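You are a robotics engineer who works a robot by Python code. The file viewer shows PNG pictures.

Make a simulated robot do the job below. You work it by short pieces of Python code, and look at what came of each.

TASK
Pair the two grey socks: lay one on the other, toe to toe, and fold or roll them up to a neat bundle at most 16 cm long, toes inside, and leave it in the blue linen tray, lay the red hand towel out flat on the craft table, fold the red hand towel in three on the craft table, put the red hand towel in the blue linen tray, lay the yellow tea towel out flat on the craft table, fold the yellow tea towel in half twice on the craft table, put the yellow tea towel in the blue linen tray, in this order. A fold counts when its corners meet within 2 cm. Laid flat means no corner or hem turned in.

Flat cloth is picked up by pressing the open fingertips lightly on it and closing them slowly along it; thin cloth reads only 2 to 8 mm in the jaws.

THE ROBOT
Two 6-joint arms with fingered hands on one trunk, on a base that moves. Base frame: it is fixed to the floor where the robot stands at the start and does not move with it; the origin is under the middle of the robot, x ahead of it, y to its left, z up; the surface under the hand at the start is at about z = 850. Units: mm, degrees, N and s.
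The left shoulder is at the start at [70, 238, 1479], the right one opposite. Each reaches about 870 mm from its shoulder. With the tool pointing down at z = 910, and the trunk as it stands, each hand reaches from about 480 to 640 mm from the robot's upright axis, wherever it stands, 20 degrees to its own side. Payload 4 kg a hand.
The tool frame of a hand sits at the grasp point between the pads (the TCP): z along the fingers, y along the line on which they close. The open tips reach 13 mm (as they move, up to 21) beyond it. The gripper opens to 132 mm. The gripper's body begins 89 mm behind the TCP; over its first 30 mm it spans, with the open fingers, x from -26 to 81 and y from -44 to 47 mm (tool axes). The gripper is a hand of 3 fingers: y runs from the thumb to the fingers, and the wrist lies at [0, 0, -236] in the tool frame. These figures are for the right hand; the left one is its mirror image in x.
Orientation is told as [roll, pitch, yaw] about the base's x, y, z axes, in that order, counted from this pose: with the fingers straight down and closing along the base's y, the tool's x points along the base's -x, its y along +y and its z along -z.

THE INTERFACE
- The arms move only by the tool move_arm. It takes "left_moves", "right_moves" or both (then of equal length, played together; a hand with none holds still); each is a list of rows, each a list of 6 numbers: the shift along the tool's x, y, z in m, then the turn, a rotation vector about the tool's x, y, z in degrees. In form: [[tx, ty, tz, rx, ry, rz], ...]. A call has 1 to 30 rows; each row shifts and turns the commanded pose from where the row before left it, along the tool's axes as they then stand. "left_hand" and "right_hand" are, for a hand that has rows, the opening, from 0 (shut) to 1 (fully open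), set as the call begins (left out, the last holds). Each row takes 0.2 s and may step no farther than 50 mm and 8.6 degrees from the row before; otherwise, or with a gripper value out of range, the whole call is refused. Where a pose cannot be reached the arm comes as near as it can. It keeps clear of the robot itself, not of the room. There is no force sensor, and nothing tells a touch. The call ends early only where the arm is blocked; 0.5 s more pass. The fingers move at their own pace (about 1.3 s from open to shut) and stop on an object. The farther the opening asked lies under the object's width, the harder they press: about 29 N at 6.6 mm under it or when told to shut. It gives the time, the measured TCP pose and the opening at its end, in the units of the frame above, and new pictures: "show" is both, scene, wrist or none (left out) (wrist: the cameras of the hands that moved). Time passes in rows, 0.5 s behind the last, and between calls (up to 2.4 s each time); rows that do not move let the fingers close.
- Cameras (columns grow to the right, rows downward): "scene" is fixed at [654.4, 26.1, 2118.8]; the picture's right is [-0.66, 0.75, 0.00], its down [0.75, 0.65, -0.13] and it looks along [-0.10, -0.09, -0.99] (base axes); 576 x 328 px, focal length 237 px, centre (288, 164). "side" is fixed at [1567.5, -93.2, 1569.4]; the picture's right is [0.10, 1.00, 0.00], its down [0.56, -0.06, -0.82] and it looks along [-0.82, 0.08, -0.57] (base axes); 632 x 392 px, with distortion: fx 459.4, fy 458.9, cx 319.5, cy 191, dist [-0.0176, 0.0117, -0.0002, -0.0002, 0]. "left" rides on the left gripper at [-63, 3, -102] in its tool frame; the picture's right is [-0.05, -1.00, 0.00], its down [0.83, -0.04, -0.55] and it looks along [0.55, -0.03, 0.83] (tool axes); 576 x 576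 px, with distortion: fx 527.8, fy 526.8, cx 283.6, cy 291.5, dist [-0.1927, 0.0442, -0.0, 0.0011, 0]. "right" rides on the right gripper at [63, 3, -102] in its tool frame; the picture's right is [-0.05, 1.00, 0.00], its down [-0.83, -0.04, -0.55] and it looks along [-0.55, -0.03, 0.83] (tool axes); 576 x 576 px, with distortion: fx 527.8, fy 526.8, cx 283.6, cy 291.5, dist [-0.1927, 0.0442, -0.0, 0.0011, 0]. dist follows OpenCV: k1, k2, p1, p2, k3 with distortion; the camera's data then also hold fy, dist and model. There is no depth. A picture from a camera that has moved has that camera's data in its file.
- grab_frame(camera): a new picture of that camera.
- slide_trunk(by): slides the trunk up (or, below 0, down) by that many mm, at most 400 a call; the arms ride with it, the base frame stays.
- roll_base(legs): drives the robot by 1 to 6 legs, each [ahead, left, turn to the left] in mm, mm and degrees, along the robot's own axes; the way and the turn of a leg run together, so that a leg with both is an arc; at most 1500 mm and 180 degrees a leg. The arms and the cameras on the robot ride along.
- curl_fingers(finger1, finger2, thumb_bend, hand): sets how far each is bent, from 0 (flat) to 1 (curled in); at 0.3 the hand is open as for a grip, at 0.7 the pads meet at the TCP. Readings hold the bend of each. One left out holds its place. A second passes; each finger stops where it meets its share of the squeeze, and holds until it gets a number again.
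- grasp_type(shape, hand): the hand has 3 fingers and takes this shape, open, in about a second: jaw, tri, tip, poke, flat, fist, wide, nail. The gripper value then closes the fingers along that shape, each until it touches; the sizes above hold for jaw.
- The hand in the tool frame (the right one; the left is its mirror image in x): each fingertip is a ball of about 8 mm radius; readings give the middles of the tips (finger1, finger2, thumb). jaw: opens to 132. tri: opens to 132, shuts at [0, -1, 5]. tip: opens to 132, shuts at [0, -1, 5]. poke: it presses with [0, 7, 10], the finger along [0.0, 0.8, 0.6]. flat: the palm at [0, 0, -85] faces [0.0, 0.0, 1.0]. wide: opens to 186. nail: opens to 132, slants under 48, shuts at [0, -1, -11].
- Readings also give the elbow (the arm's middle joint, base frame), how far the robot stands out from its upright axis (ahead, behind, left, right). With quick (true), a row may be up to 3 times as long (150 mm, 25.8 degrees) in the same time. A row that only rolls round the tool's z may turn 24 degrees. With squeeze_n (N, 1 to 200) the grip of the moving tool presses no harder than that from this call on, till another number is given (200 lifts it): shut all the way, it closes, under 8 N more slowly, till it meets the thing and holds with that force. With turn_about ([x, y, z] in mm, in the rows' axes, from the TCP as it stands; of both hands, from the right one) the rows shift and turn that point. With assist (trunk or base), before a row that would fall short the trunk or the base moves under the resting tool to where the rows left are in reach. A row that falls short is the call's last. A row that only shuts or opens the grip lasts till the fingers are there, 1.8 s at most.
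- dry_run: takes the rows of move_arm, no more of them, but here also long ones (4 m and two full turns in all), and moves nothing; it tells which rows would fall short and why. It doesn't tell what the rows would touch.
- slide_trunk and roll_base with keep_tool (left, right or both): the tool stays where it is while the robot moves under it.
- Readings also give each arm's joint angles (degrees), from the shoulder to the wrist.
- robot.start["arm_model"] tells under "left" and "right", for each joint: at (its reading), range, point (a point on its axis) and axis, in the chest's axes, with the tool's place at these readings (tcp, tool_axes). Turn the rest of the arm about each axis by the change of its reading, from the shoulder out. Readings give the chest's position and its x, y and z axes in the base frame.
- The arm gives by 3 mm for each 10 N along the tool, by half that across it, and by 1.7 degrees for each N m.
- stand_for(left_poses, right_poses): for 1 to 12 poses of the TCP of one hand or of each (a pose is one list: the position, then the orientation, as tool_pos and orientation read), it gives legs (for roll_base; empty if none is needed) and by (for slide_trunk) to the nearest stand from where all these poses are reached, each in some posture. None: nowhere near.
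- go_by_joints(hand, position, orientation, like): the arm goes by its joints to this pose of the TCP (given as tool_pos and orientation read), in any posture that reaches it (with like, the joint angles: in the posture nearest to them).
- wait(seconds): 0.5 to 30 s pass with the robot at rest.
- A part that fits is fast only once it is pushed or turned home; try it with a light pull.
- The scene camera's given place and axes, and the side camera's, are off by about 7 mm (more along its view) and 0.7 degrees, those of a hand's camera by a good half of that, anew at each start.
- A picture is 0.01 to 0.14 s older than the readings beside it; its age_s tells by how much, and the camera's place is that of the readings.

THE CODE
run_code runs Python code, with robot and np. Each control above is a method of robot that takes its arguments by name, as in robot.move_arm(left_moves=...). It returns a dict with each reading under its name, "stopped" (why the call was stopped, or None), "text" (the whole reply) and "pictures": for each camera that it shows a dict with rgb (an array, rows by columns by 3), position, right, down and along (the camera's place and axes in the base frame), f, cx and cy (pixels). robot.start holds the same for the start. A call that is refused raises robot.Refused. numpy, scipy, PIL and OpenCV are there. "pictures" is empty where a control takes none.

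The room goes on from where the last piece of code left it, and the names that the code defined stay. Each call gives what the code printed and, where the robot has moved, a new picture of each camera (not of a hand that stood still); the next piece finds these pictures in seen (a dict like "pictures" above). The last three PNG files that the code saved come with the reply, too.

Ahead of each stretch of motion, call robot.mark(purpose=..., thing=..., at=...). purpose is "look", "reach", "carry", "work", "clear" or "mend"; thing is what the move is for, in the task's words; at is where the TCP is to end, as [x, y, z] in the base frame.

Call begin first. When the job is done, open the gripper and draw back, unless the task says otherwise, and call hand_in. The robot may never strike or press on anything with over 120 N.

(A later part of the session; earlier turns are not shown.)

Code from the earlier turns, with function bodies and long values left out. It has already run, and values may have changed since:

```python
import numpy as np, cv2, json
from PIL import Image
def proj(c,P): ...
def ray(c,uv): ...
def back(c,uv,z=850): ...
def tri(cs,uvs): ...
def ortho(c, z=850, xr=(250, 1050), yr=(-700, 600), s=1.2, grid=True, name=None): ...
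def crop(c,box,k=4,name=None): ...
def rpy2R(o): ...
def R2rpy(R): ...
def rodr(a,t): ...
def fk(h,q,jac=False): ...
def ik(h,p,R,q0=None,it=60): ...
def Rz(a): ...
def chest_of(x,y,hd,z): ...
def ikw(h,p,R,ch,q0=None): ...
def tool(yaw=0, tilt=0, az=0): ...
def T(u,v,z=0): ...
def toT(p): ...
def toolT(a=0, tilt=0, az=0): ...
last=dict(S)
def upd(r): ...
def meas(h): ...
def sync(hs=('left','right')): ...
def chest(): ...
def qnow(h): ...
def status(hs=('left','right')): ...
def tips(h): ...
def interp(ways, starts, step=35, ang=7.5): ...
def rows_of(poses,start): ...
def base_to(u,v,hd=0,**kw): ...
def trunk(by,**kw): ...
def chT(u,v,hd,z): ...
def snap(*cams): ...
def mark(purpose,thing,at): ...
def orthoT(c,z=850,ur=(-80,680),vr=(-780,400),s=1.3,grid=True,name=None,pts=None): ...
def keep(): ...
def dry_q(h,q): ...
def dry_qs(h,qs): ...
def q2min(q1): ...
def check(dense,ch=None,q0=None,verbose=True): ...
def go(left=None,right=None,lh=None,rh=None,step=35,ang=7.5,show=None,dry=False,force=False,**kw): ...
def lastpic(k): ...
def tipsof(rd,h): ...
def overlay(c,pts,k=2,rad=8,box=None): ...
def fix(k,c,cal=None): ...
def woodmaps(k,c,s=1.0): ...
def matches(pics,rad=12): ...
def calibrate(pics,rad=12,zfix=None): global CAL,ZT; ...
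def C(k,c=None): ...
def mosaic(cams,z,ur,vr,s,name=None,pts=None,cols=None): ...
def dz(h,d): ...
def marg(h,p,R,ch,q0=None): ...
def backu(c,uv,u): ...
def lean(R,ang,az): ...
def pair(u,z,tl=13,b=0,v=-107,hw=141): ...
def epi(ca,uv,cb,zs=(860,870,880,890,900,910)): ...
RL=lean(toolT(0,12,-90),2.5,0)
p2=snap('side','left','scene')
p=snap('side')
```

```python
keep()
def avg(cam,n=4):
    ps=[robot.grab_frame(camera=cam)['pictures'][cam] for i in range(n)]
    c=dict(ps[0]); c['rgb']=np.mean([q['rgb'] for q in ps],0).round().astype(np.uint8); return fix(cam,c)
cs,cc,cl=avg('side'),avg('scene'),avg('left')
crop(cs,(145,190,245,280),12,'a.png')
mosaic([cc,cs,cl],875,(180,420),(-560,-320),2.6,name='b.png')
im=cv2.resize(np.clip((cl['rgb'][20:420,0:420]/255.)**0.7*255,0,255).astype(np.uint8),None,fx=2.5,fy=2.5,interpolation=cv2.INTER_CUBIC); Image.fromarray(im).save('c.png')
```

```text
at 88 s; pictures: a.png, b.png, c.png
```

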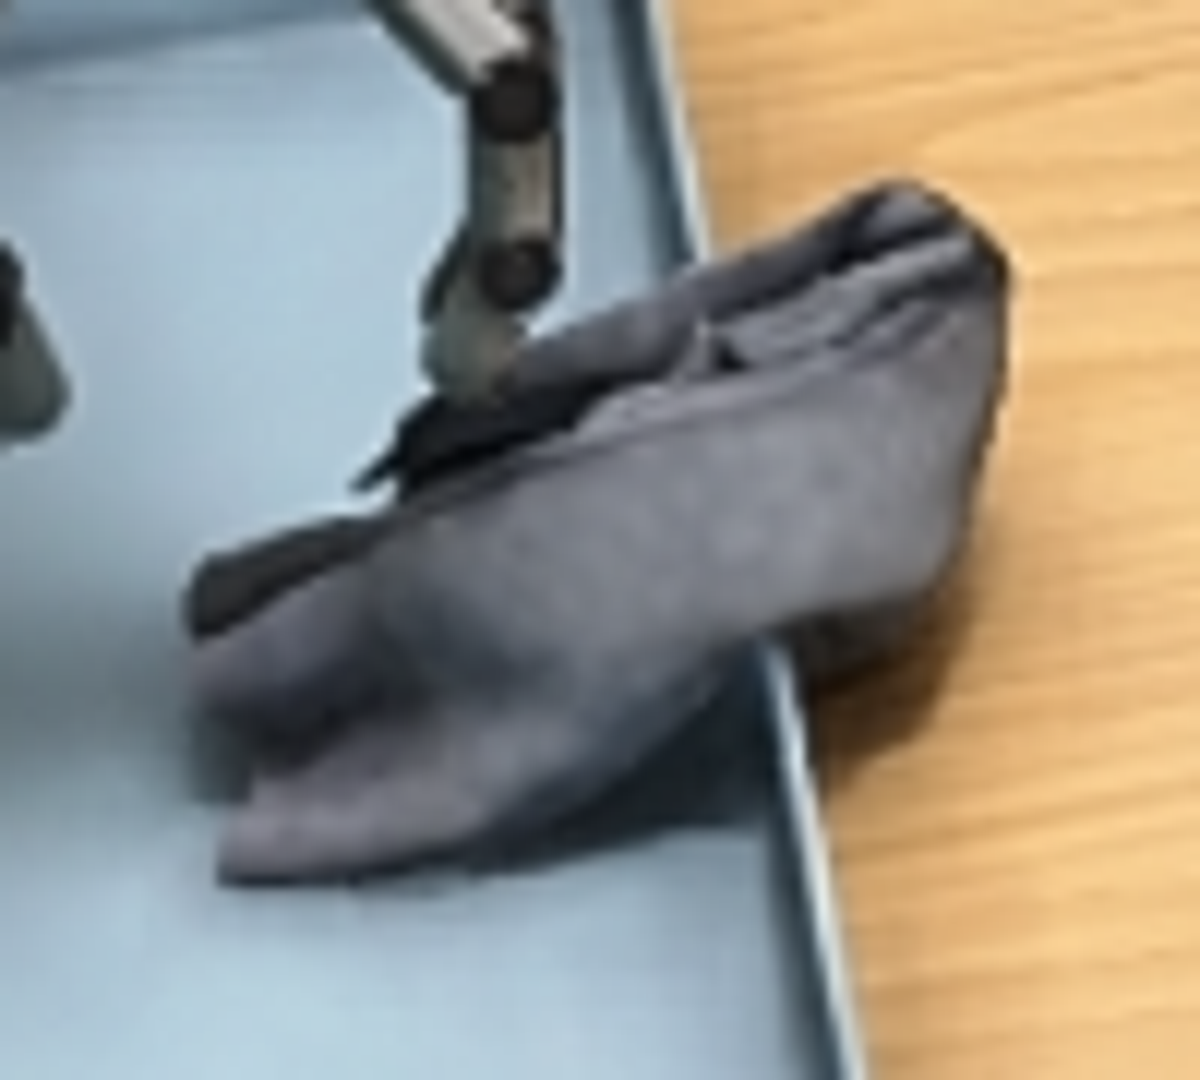

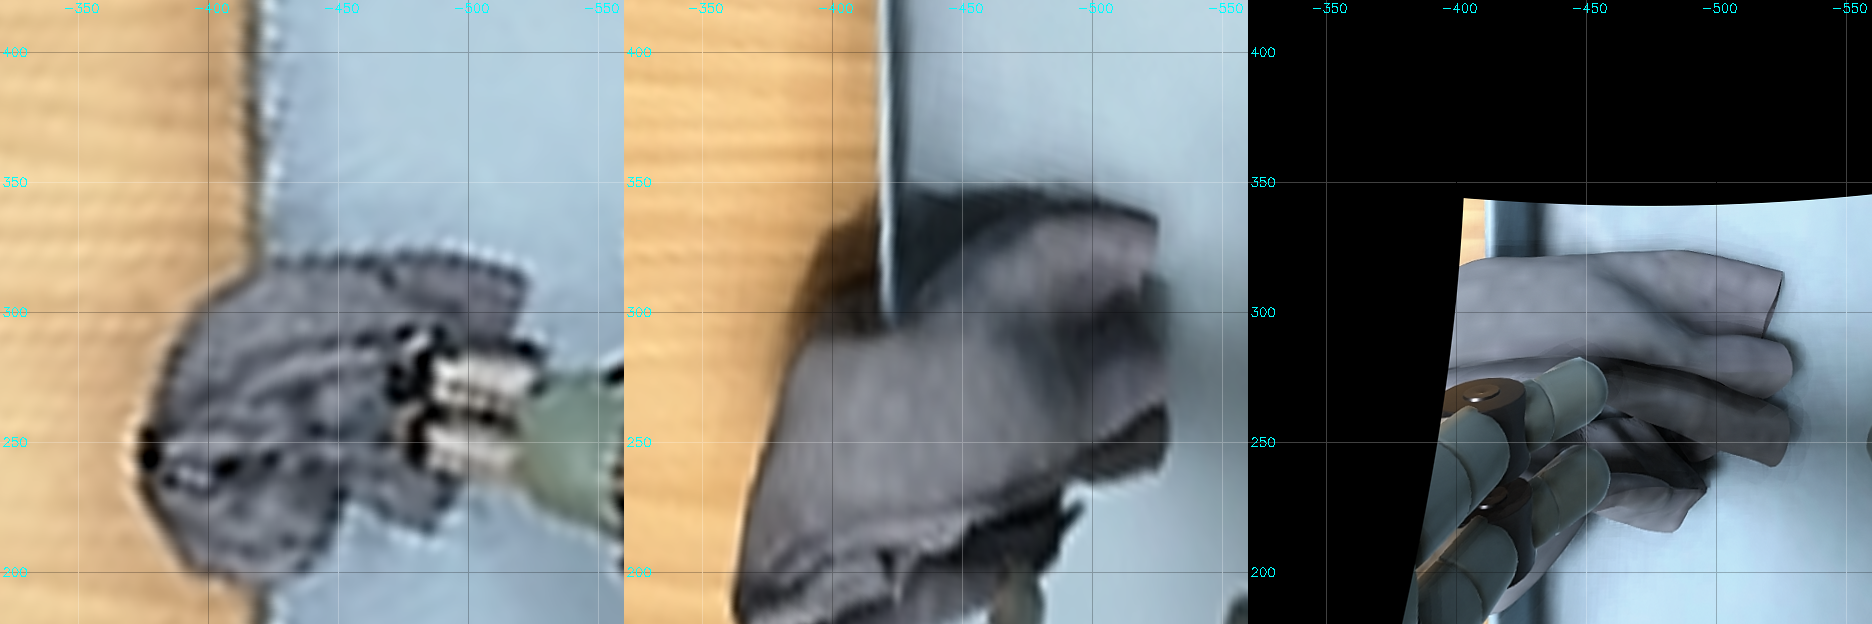

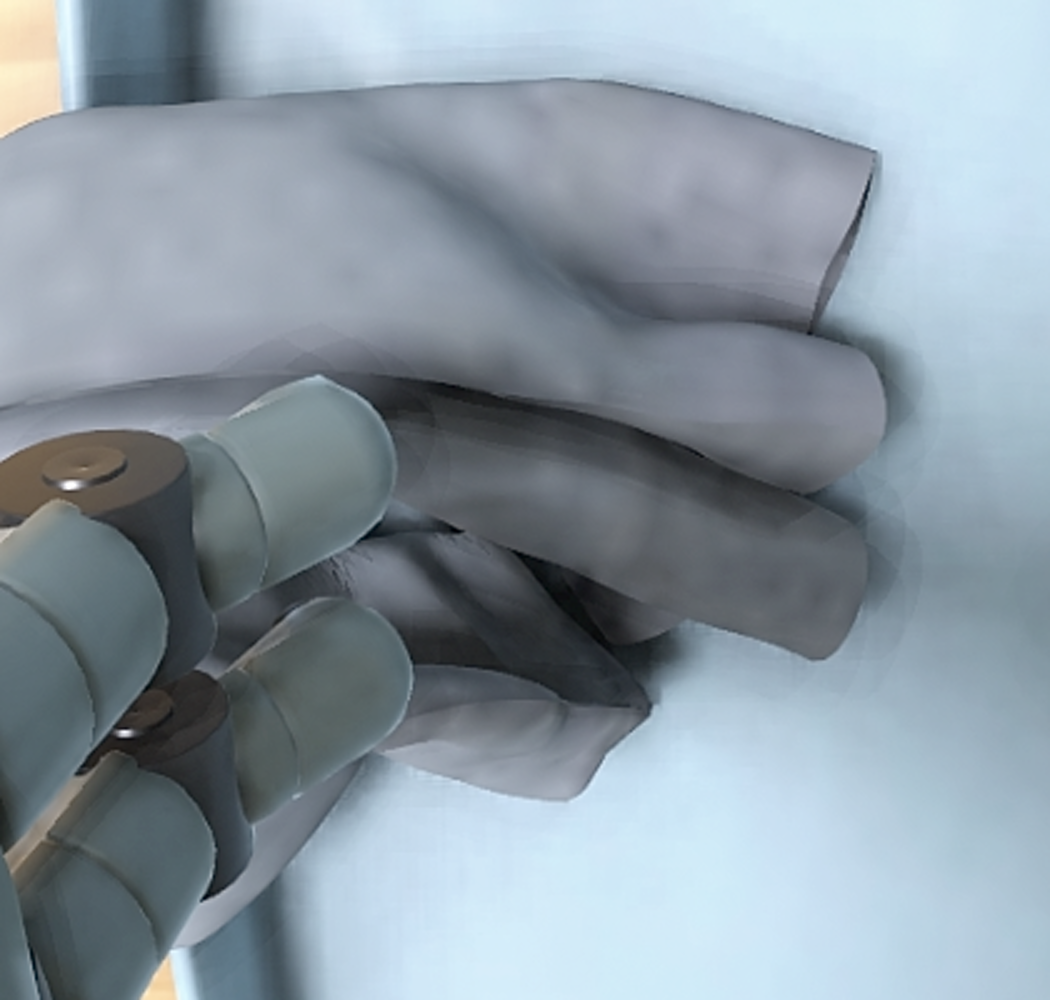

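```python
for zc in (1482,):
    ch=chT(-60,-1045,90,zc)
    for nm,p,R in [('pick',T(280,-508,868),toolT(180)),('up',T(300,-480,1100),toolT(150,10,30)),('top',T(350,-500,1290),toolT(90,20,0)),('top',T(350,-500,1290),toolT(90,35,30)),('top2',T(470,-540,1280),toolT(90,20,0)),('top2',T(470,-540,1280),toolT(90,30,0)),('mid',T(380,-540,1130),toolT(90,10,0)),('mid2',T(250,-540,990),toolT(90,0,0)),('end',T(120,-540,875),toolT(90,0,0)),('toepinch',T(440,-560,868),toolT(180,4,180)),('toepinch',T(440,-560,868),toolT(0,4,180))]:
        print(zc,nm,marg('right',p,R,ch))
```

```text
1482 pick {'e': 0.0, 'body': 22.8, 'q': [27.0, 11.0, 47.0, 10.0, -75.0, -98.0]}
1482 up {'e': 0.0, 'body': 26.5, 'q': [29.0, 14.0, 87.0, 4.0, -110.0, -64.0]}
1482 top {'e': 127.2, 'body': 33.6, 'q': [49.0, 15.0, 94.0, -15.0, -115.0, -23.0]}
1482 top {'e': 48.0, 'body': 28.4, 'q': [35.0, 14.0, 111.0, -20.0, -115.0, -20.0]}
1482 top2 {'e': 86.2, 'body': 55.8, 'q': [41.0, 39.0, 93.0, 14.0, -115.0, -15.0]}
1482 top2 {'e': 79.6, 'body': 49.5, 'q': [38.0, 34.0, 97.0, -3.0, -115.0, -22.0]}
1482 mid {'e': 14.9, 'body': 40.9, 'q': [24.0, 30.0, 94.0, 20.0, -115.0, -3.0]}
1482 mid2 {'e': 0.0, 'body': 20.7, 'q': [17.0, 11.0, 86.0, 11.0, -102.0, -1.0]}
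1482 end {'e': 0.1, 'body': 2.7, 'q': [18.0, -7.0, 64.0, -6.0, -82.0, 3.0]}
1482 toepinch {'e': 0.0, 'body': 40.5, 'q': [28.0, 28.0, 35.0, 30.0, -70.0, -116.0]}
1482 toepinch {'e': 0.0, 'body': 40.5, 'q': [28.0, 28.0, 35.0, 30.0, -70.0, 64.0]}
at 88 s; pictures: none, as the robot has not moved
```

```python
q,e=tri([cl,cs],[(350,82),(163.3,263)]); print(toT(q).round(1),e)
im=np.array(crop(cs,(145,220,215,275),16))
for uv,col in [((350,82),(255,0,0)),((354,185),(0,255,0)),((347,245),(0,255,255)),((330,283),(255,255,0)),((260,303),(255,0,255)),((230,338),(0,0,255))]:
    e=epi(cl,uv,cs,(855,865,875,885,895)); print(uv,[(a,b) for a,b,_ in e])
    for z,_,q in e: cv2.circle(im,(int((q[0]+.5-145)*16),int((q[1]+.5-220)*16)),3 if z!=875 else 7,col,1)
Image.fromarray(im).save('a.png')
```

```text
[ 315.2 -527.2  857.5] [0.6, 0.6]
(350, 82) [(855, [315.0, -528.0]), (865, [315.0, -527.0]), (875, [315.0, -525.0]), (885, [315.0, -524.0]), (895, [315.0, -523.0])]
(354, 185) [(855, [276.0, -532.0]), (865, [277.0, -531.0]), (875, [279.0, -529.0]), (885, [281.0, -528.0]), (895, [283.0, -526.0])]
(347, 245) [(855, [250.0, -531.0]), (865, [253.0, -530.0]), (875, [256.0, -528.0]), (885, [259.0, -527.0]), (895, [262.0, -525.0])]
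(330, 283) [(855, [233.0, -525.0]), (865, [237.0, -524.0]), (875, [241.0, -523.0]), (885, [245.0, -522.0]), (895, [249.0, -520.0])]
(260, 303) [(855, [223.0, -496.0]), (865, [228.0, -496.0]), (875, [232.0, -496.0]), (885, [236.0, -496.0]), (895, [241.0, -497.0])]
(230, 338) [(855, [206.0, -483.0]), (865, [211.0, -484.0]), (875, [216.0, -484.0]), (885, [221.0, -485.0]), (895, [227.0, -486.0])]
at 88 s; pictures: a.png
```

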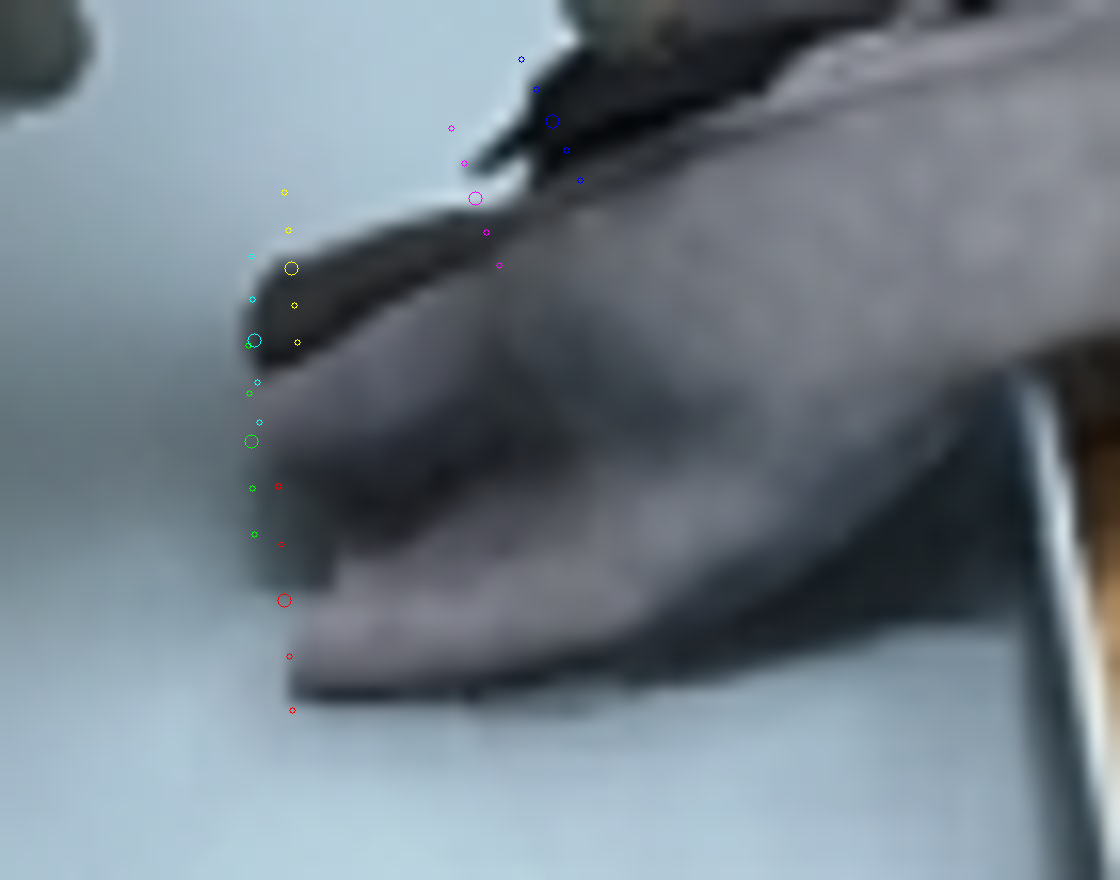

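```python
mark('mend','cuffs of the two grey socks',T(280,-507,868))
go(left=[(T(277,-525,965),toolT(60,6,0)),(T(280,-522,930),toolT(10)),(T(280,-508,890),toolT(3)),(T(280,-507,868),toolT(3))],lh=0.77,step=[30,30,20,8],ang=8.5,show='wrist')
print(toT(tips('left')).round(1)); status(['left'])
Image.fromarray(lastpic('left')[1]['rgb']).save('a.png')
```

```text
[[ 337.  -513.3  861.2]
 [ 336.2 -489.1  861.7]
 [ 218.2 -507.9  863.8]]
left T [ 277.9 -504.4  867.3] meas-cmd [-2.6  2.1 -0.7] rot err 0.6 open 100.5 q [ 33.  -2.  40.  -2. -72.   5.]
base T [-286. -716.] hd -0.2 chest z 1483.4 t 92.0
at 92 s; pictures: scene, left, side, a.png
```

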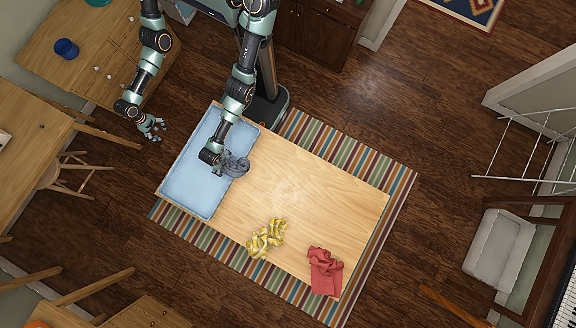

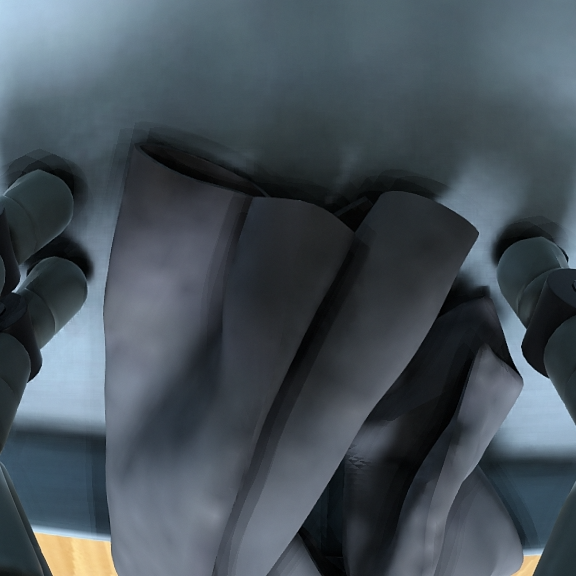

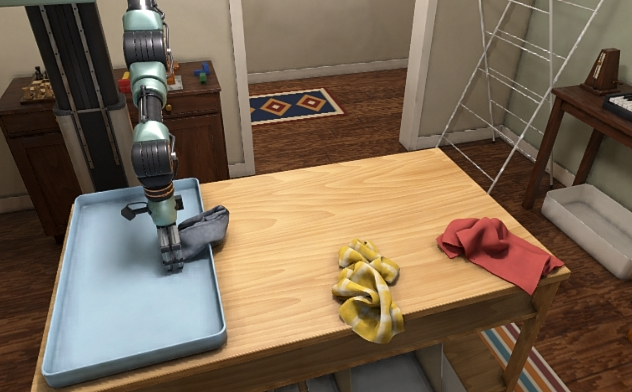

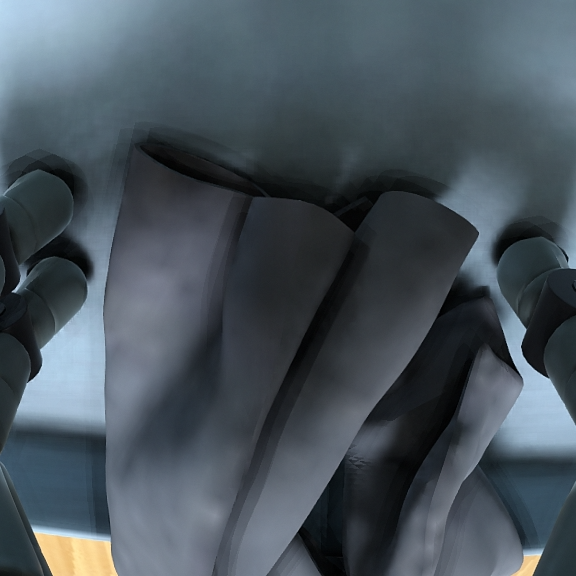

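```python
keep()
go(left=[(T(280,-510,869),toolT(3))],lh=0.45,squeeze_n=15)
go(left=[dz('left',0)],lh=0)
status(['left'])
ch=chest()
for nm,p_,R in [('a',T(270,-500,960),toolT(20,5,0)),('b',T(240,-500,1080),toolT(60,25,0)),('c',T(220,-510,1200),toolT(90,55,0)),('top',T(200,-520,1300),toolT(90,70,0)),('top2',T(130,-520,1290),toolT(90,80,0)),('m',T(230,-520,1130),toolT(90,55,0)),('m2',T(350,-520,980),toolT(90,35,0)),('end',T(420,-520,885),toolT(90,30,0)),('end',T(420,-520,885),toolT(90,40,0))]:
    print(nm,marg('left',p_,R,ch))
```

```text
left T [ 277.1 -508.1  869.8] meas-cmd [-3.2  1.2  0.8] rot err 0.4 open 0.0 q [ 33.  -3.  40.  -2. -73.   5.]
base T [-286. -716.] hd -0.2 chest z 1483.5 t 95.8
a {'e': 0.1, 'body': 6.1, 'q': [20.0, -3.0, 78.0, -4.0, -92.0, 21.0]}
b {'e': 0.0, 'body': 2.3, 'q': [4.0, -7.0, 116.0, -7.0, -95.0, 57.0]}
c {'e': 0.1, 'body': -12.7, 'q': [-13.0, -22.0, 141.0, -8.0, -71.0, 72.0]}
top {'e': 112.2, 'body': -14.1, 'q': [-19.0, -23.0, 144.0, -2.0, -64.0, 51.0]}
top2 {'e': 230.0, 'body': -14.5, 'q': [-63.0, -23.0, 144.0, 51.0, -42.0, 15.0]}
m {'e': 0.0, 'body': -9.9, 'q': [-17.0, -19.0, 130.0, -7.0, -57.0, 76.0]}
m2 {'e': 0.0, 'body': 2.7, 'q': [13.0, -7.0, 83.0, -7.0, -60.0, 91.0]}
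end {'e': 0.2, 'body': 13.3, 'q': [44.0, -4.0, 18.0, -8.0, -32.0, 98.0]}
end {'e': 0.0, 'body': 9.7, 'q': [33.0, -4.0, 33.0, -10.0, -26.0, 98.0]}
at 96 s; pictures: scene, left, side
```

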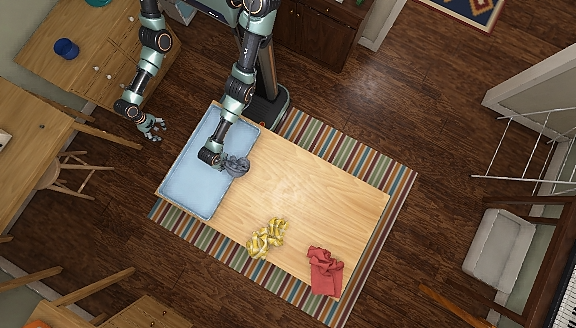

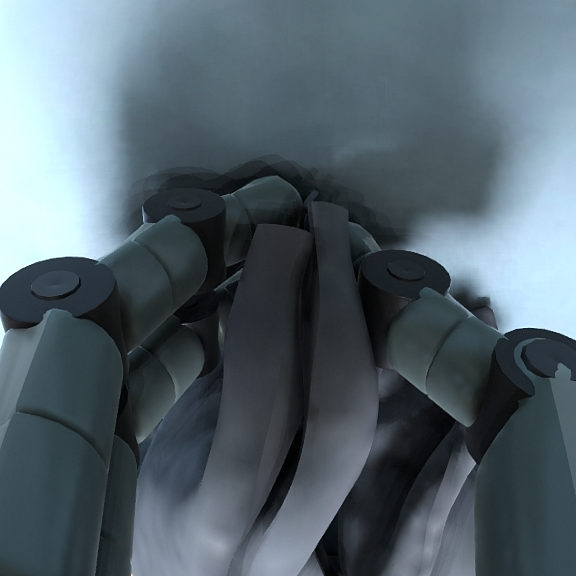

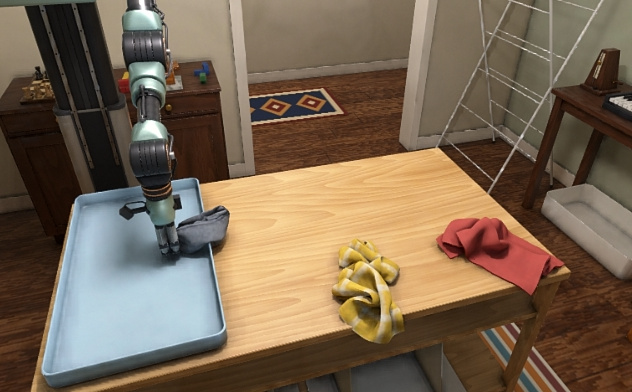

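```python
keep()
mark('mend','the two grey socks',T(340,-500,1290))
go(left=[(T(278,-505,885),toolT(3)),(T(272,-480,960),toolT(15,5,0)),(T(280,-470,1080),toolT(50,22,0)),(T(310,-480,1190),toolT(80,42,0)),(T(345,-500,1290),toolT(90,60,0))],step=[8,20,28,28,28],ang=8)
status(['left'])
cs,cc=avg('side',2),avg('scene',2); crop(cs,(60,20,280,290),4.5,'a.png');
```

```text
left T [ 343.3 -496.1 1291.7] meas-cmd [-2.5  3.5  1.7] rot err 0.4 open 0.0 q [ 17.  -6. 123.  -4. -80.  87.]
base T [-286. -716.] hd -0.2 chest z 1483.5 t 100.7
at 101 s; pictures: scene, left, side, a.png
```

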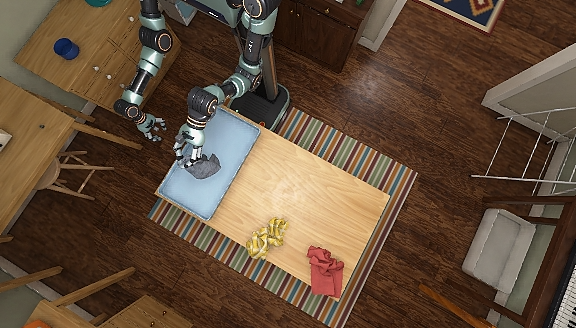

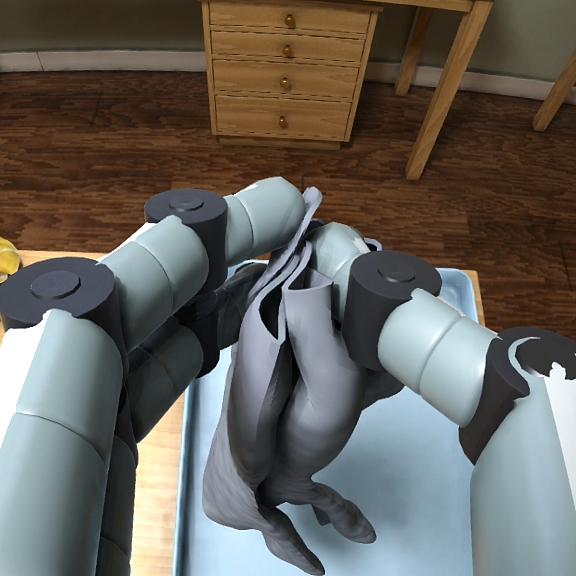

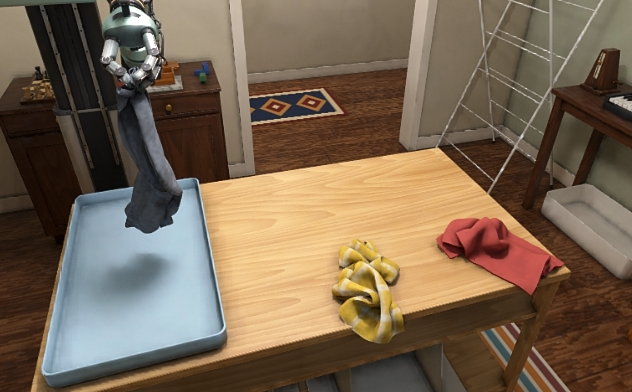

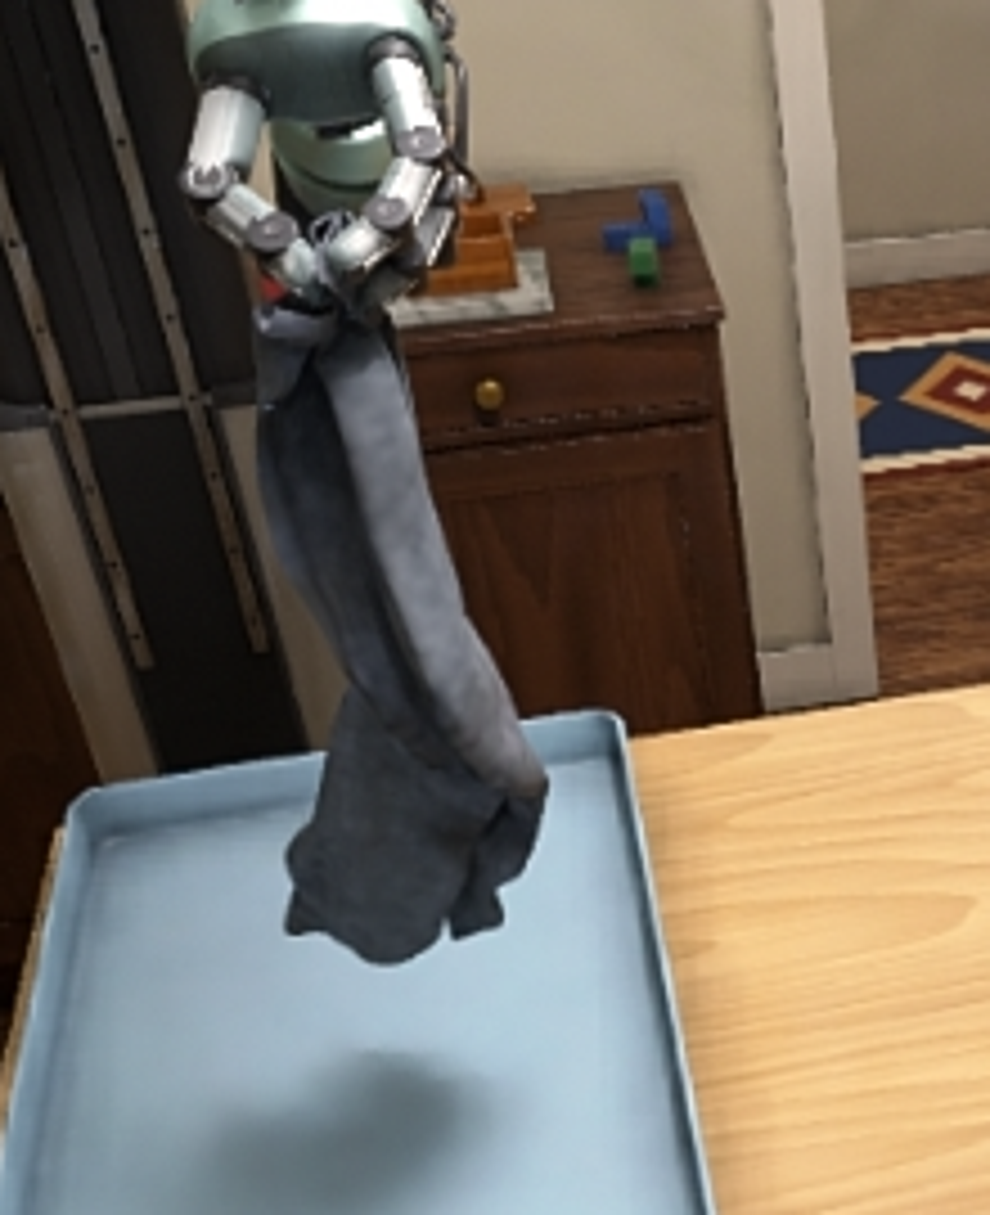

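```python
keep()
cl=avg('left',2)
crop(cc,(165,135,235,195),14,'b.png')
im=np.array(crop(cs,(100,140,210,250),10))
for uv,col in [((205,505),(255,0,0)),((322,574),(0,255,0)),((373,538),(0,255,255)),((320,522),(255,255,0)),((250,528),(255,0,255)),((310,477),(0,0,255))]:
    e=epi(cl,uv,cs,(900,940,980,1020,1060,1100)); print(uv,[(a,b) for a,b,_ in e])
    for z,_,q in e: cv2.circle(im,(int((q[0]+.5-100)*10),int((q[1]+.5-140)*10)),3 if z!=980 else 7,col,1)
Image.fromarray(im).save('a.png'); crop(cl,(170,380,430,576),4,'c.png');
```

```text
(205, 505) [(900, [315.0, -446.0]), (940, [312.0, -449.0]), (980, [310.0, -453.0]), (1020, [307.0, -457.0]), (1060, [305.0, -461.0]), (1100, [303.0, -464.0])]
(322, 574) [(900, [258.0, -551.0]), (940, [260.0, -546.0]), (980, [262.0, -542.0]), (1020, [264.0, -537.0]), (1060, [267.0, -532.0]), (1100, [269.0, -527.0])]
(373, 538) [(900, [289.0, -597.0]), (940, [289.0, -589.0]), (980, [288.0, -580.0]), (1020, [288.0, -572.0]), (1060, [288.0, -563.0]), (1100, [288.0, -555.0])]
(320, 522) [(900, [303.0, -549.0]), (940, [302.0, -545.0]), (980, [300.0, -540.0]), (1020, [299.0, -535.0]), (1060, [297.0, -531.0]), (1100, [296.0, -526.0])]
(250, 528) [(900, [296.0, -487.0]), (940, [295.0, -487.0]), (980, [294.0, -488.0]), (1020, [293.0, -488.0]), (1060, [293.0, -488.0]), (1100, [292.0, -489.0])]
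(310, 477) [(900, [343.0, -540.0]), (940, [338.0, -536.0]), (980, [334.0, -532.0]), (1020, [329.0, -528.0]), (1060, [325.0, -524.0]), (1100, [320.0, -521.0])]
at 103 s; pictures: b.png, a.png, c.png
```

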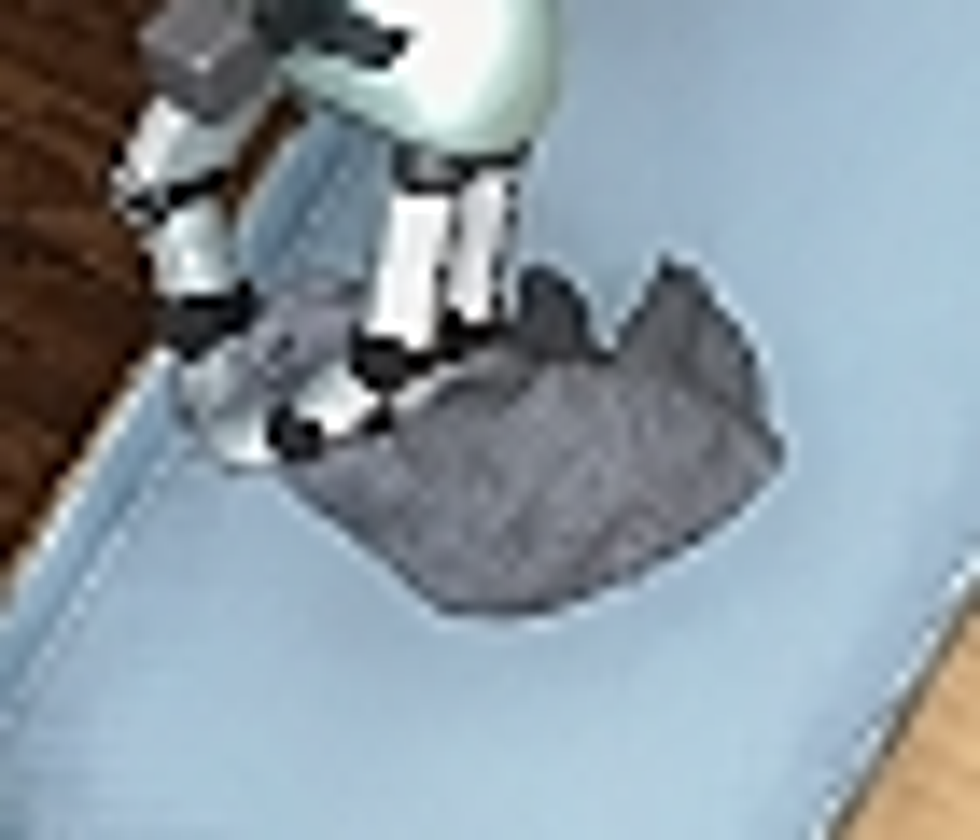

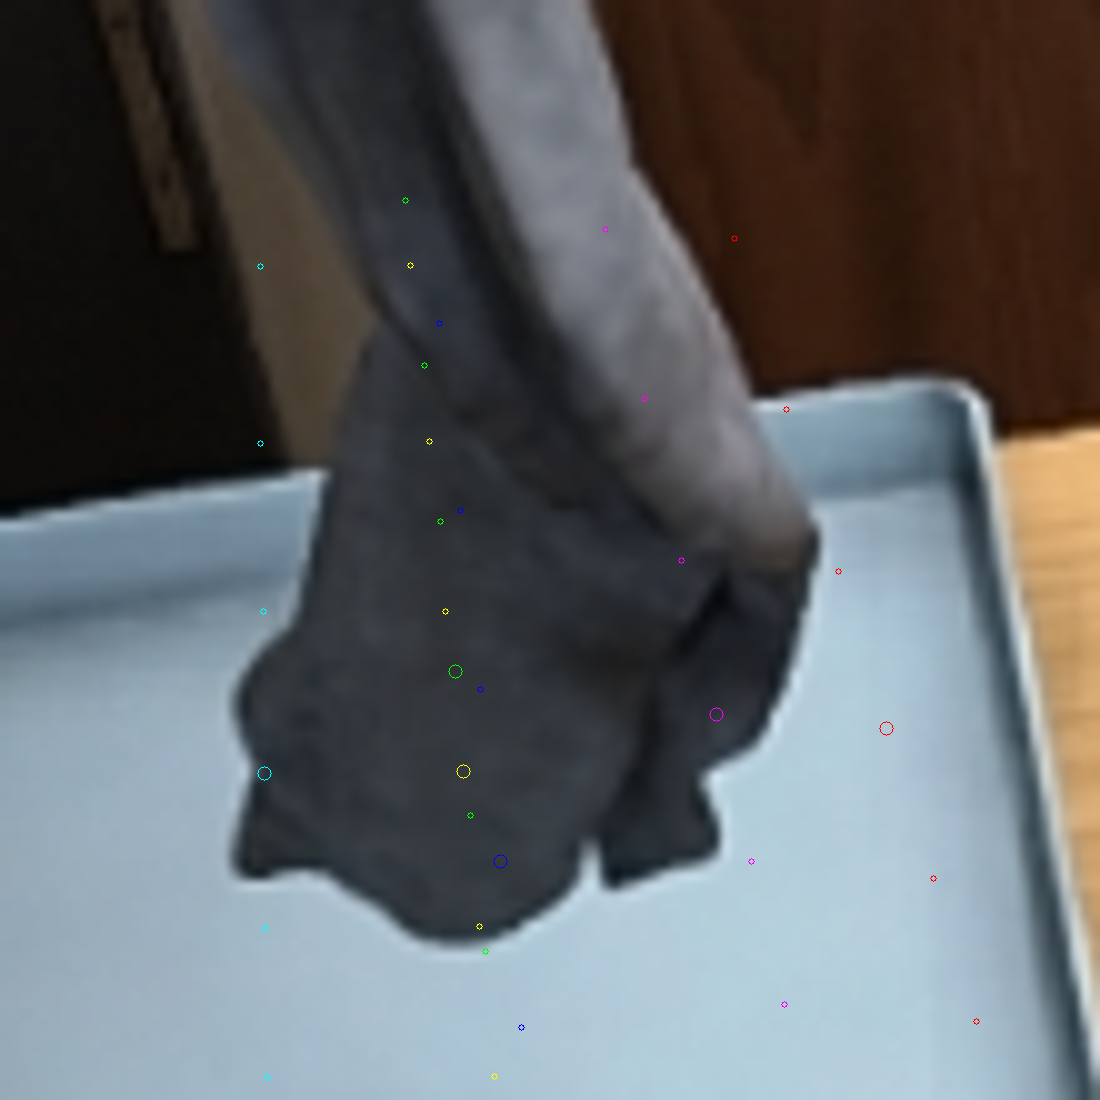

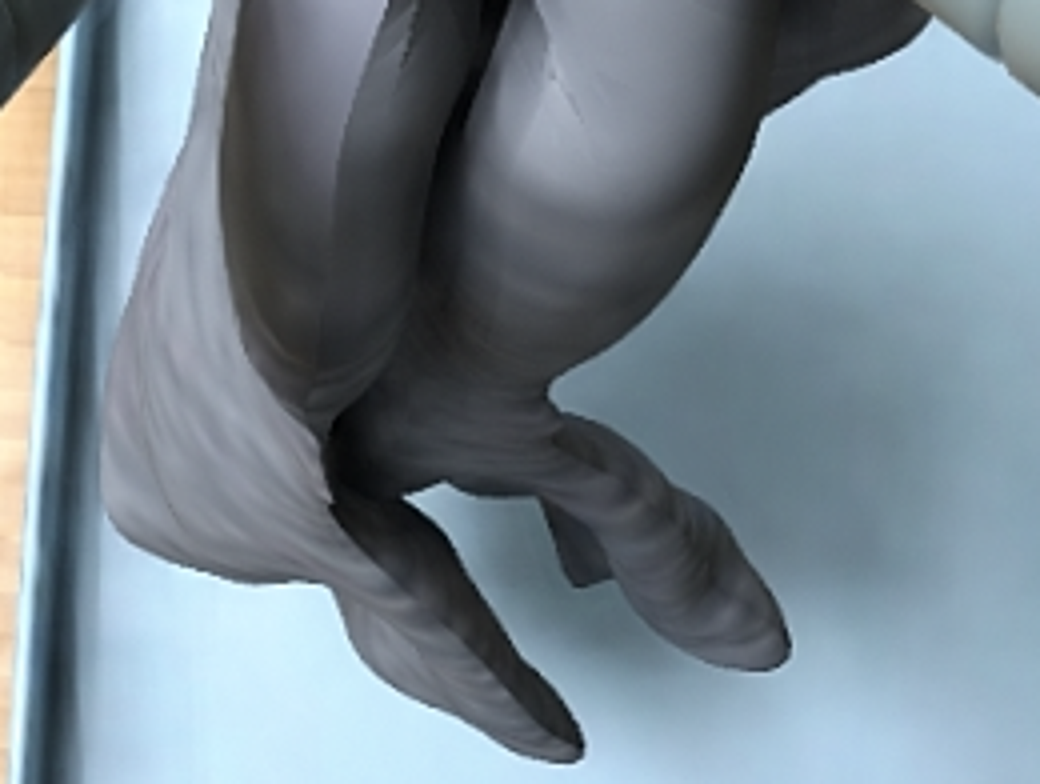

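```python
def tq(az,tilt): return toolT(90+az,tilt,az)
ch=chT(-570,-860,0,1483)
for u,z,tl in [(25,1270,60),(20,1110,45),(150,1060,42)]: print(marg('left',T(u,-585,z),tq(15,tl),ch))
ch=chT(-286,-860,0,1483)
for u,z,tl,az in [(150,1060,42,12),(260,970,38,8),(340,915,35,4),(425,885,38,0)]: print(marg('left',T(u,-585,z),tq(az,tl),ch))
mark('mend','the two grey socks',T(425,-585,885))
base_to(-570,-860,0)
go(left=[(T(30,-590,1270),tq(15,60)),(T(15,-585,1190),tq(15,52)),(T(15,-585,1110),tq(15,45))],step=[20,25,25])
status(['left'])
cs,cc=avg('side',2),avg('scene',2); crop(cs,(40,40,240,240),5,'a.png');
```

```text
{'e': 0.0, 'body': 2.8, 'q': [11.0, -6.0, 127.0, -18.0, -78.0, 96.0]}
{'e': 0.0, 'body': 7.3, 'q': [5.0, -2.0, 111.0, -13.0, -72.0, 103.0]}
{'e': 0.0, 'body': 11.8, 'q': [28.0, -1.0, 71.0, -12.0, -59.0, 108.0]}
{'e': 0.0, 'body': 10.0, 'q': [-24.0, 1.0, 130.0, -8.0, -65.0, 103.0]}
{'e': 0.2, 'body': 11.9, 'q': [-3.0, 3.0, 98.0, -3.0, -57.0, 100.0]}
{'e': 0.0, 'body': 12.5, 'q': [15.0, 3.0, 68.0, 1.0, -48.0, 94.0]}
{'e': 6.1, 'body': 21.1, 'q': [46.0, 3.0, 10.0, 10.0, -17.0, 80.0]}
left T [  17.3 -585.  1109. ] meas-cmd [ 2.3  0.5 -1. ] rot err 0.3 open 0.0 q [  7.  -2. 108. -12. -72. 103.]
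base T [-568. -861.] hd 0.4 chest z 1481.0 t 117.9
at 118 s; pictures: scene, right, left, side, a.png
```

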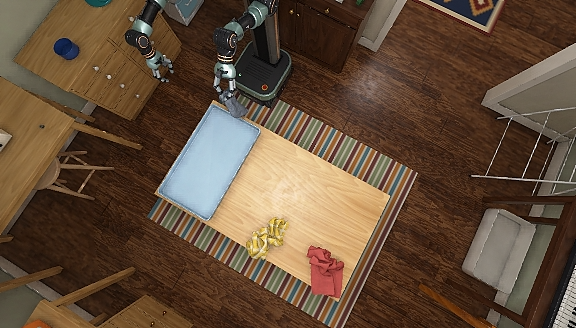

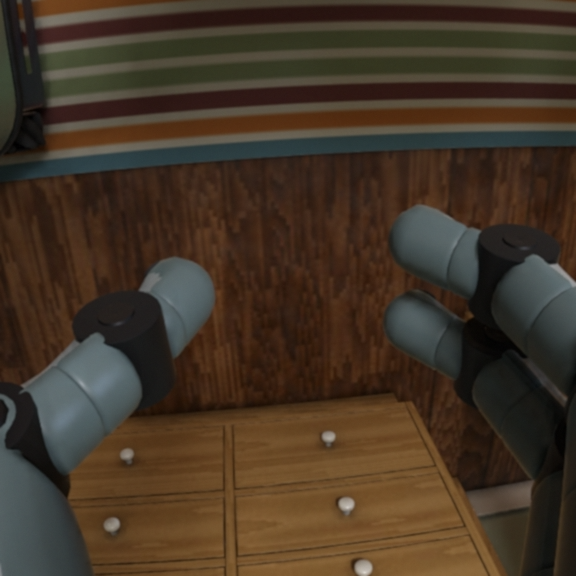

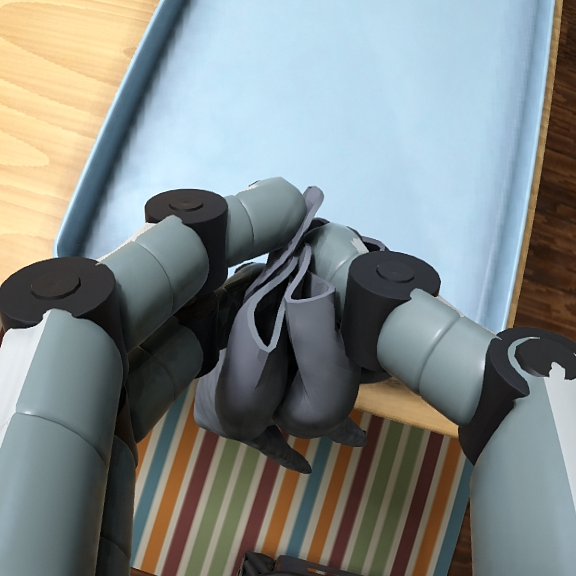

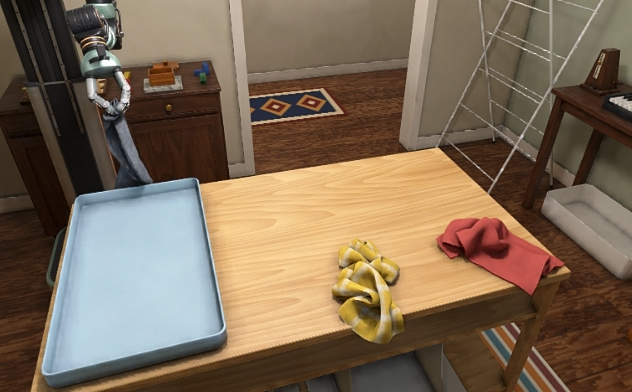

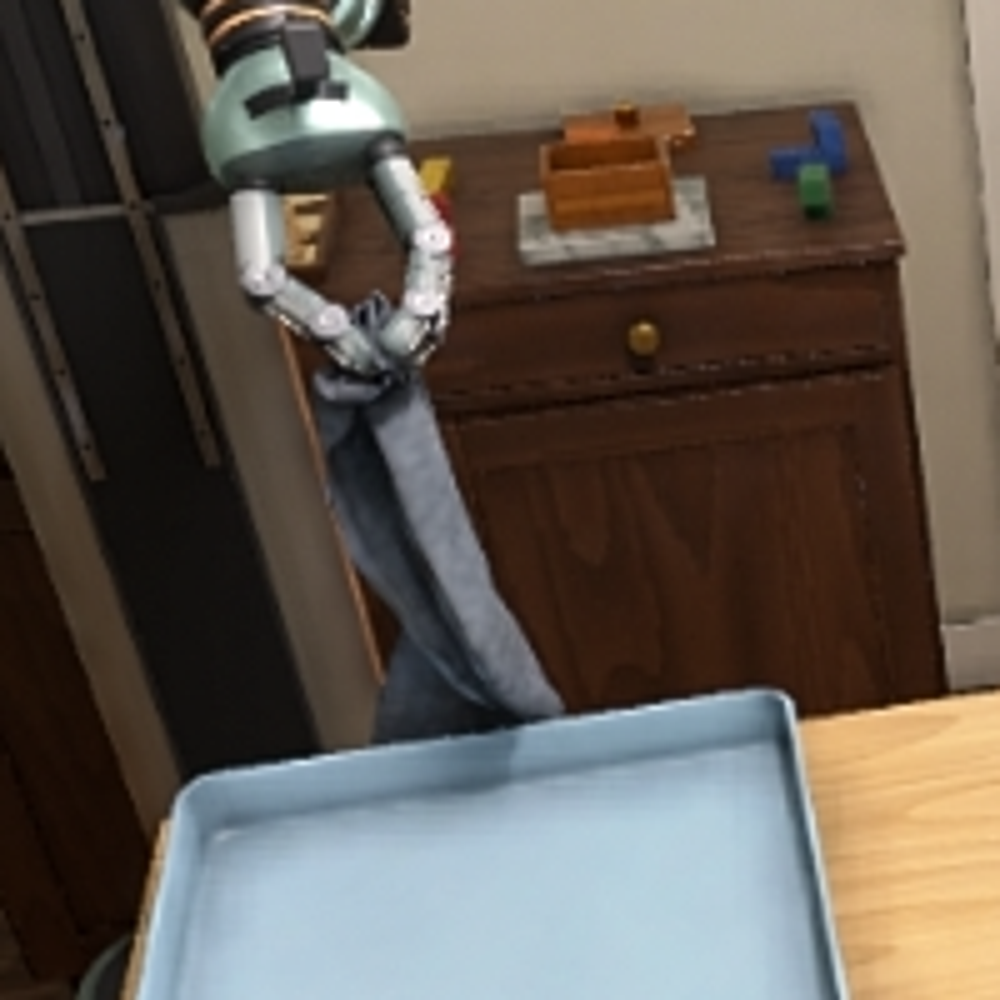

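```python
keep()
go(left=[(T(60,-585,1135),tq(15,45)),(T(150,-585,1095),tq(12,42))],step=20)
base_to(-284,-860,0,keep_tool='left')
go(left=[(T(230,-585,1010),tq(8,40)),(T(300,-585,940),tq(4,36))],step=22)
status()
cs,cc=avg('side',2),avg('scene',2); crop(cs,(40,100,240,300),5,'a.png'); orthoT(cc,870,(-60,560),(-780,-400),2,name='b.png');
```

```text
left T [ 297.8 -584.9  940.9] meas-cmd [-2.1 -0.3  0.9] rot err 0.1 open 0.0 q [  4.   4.  85.   1. -54.  95.]
right T [ 304.6 -998.1  930.8] meas-cmd [0.  0.  0.2] rot err 0.0 open 41.4 q [ 29.  -7.  57.   3. -79.   2.]
base T [-280. -861.] hd 0.1 chest z 1482.2 t 130.5
at 131 s; pictures: scene, right, left, side, a.png, b.png
```

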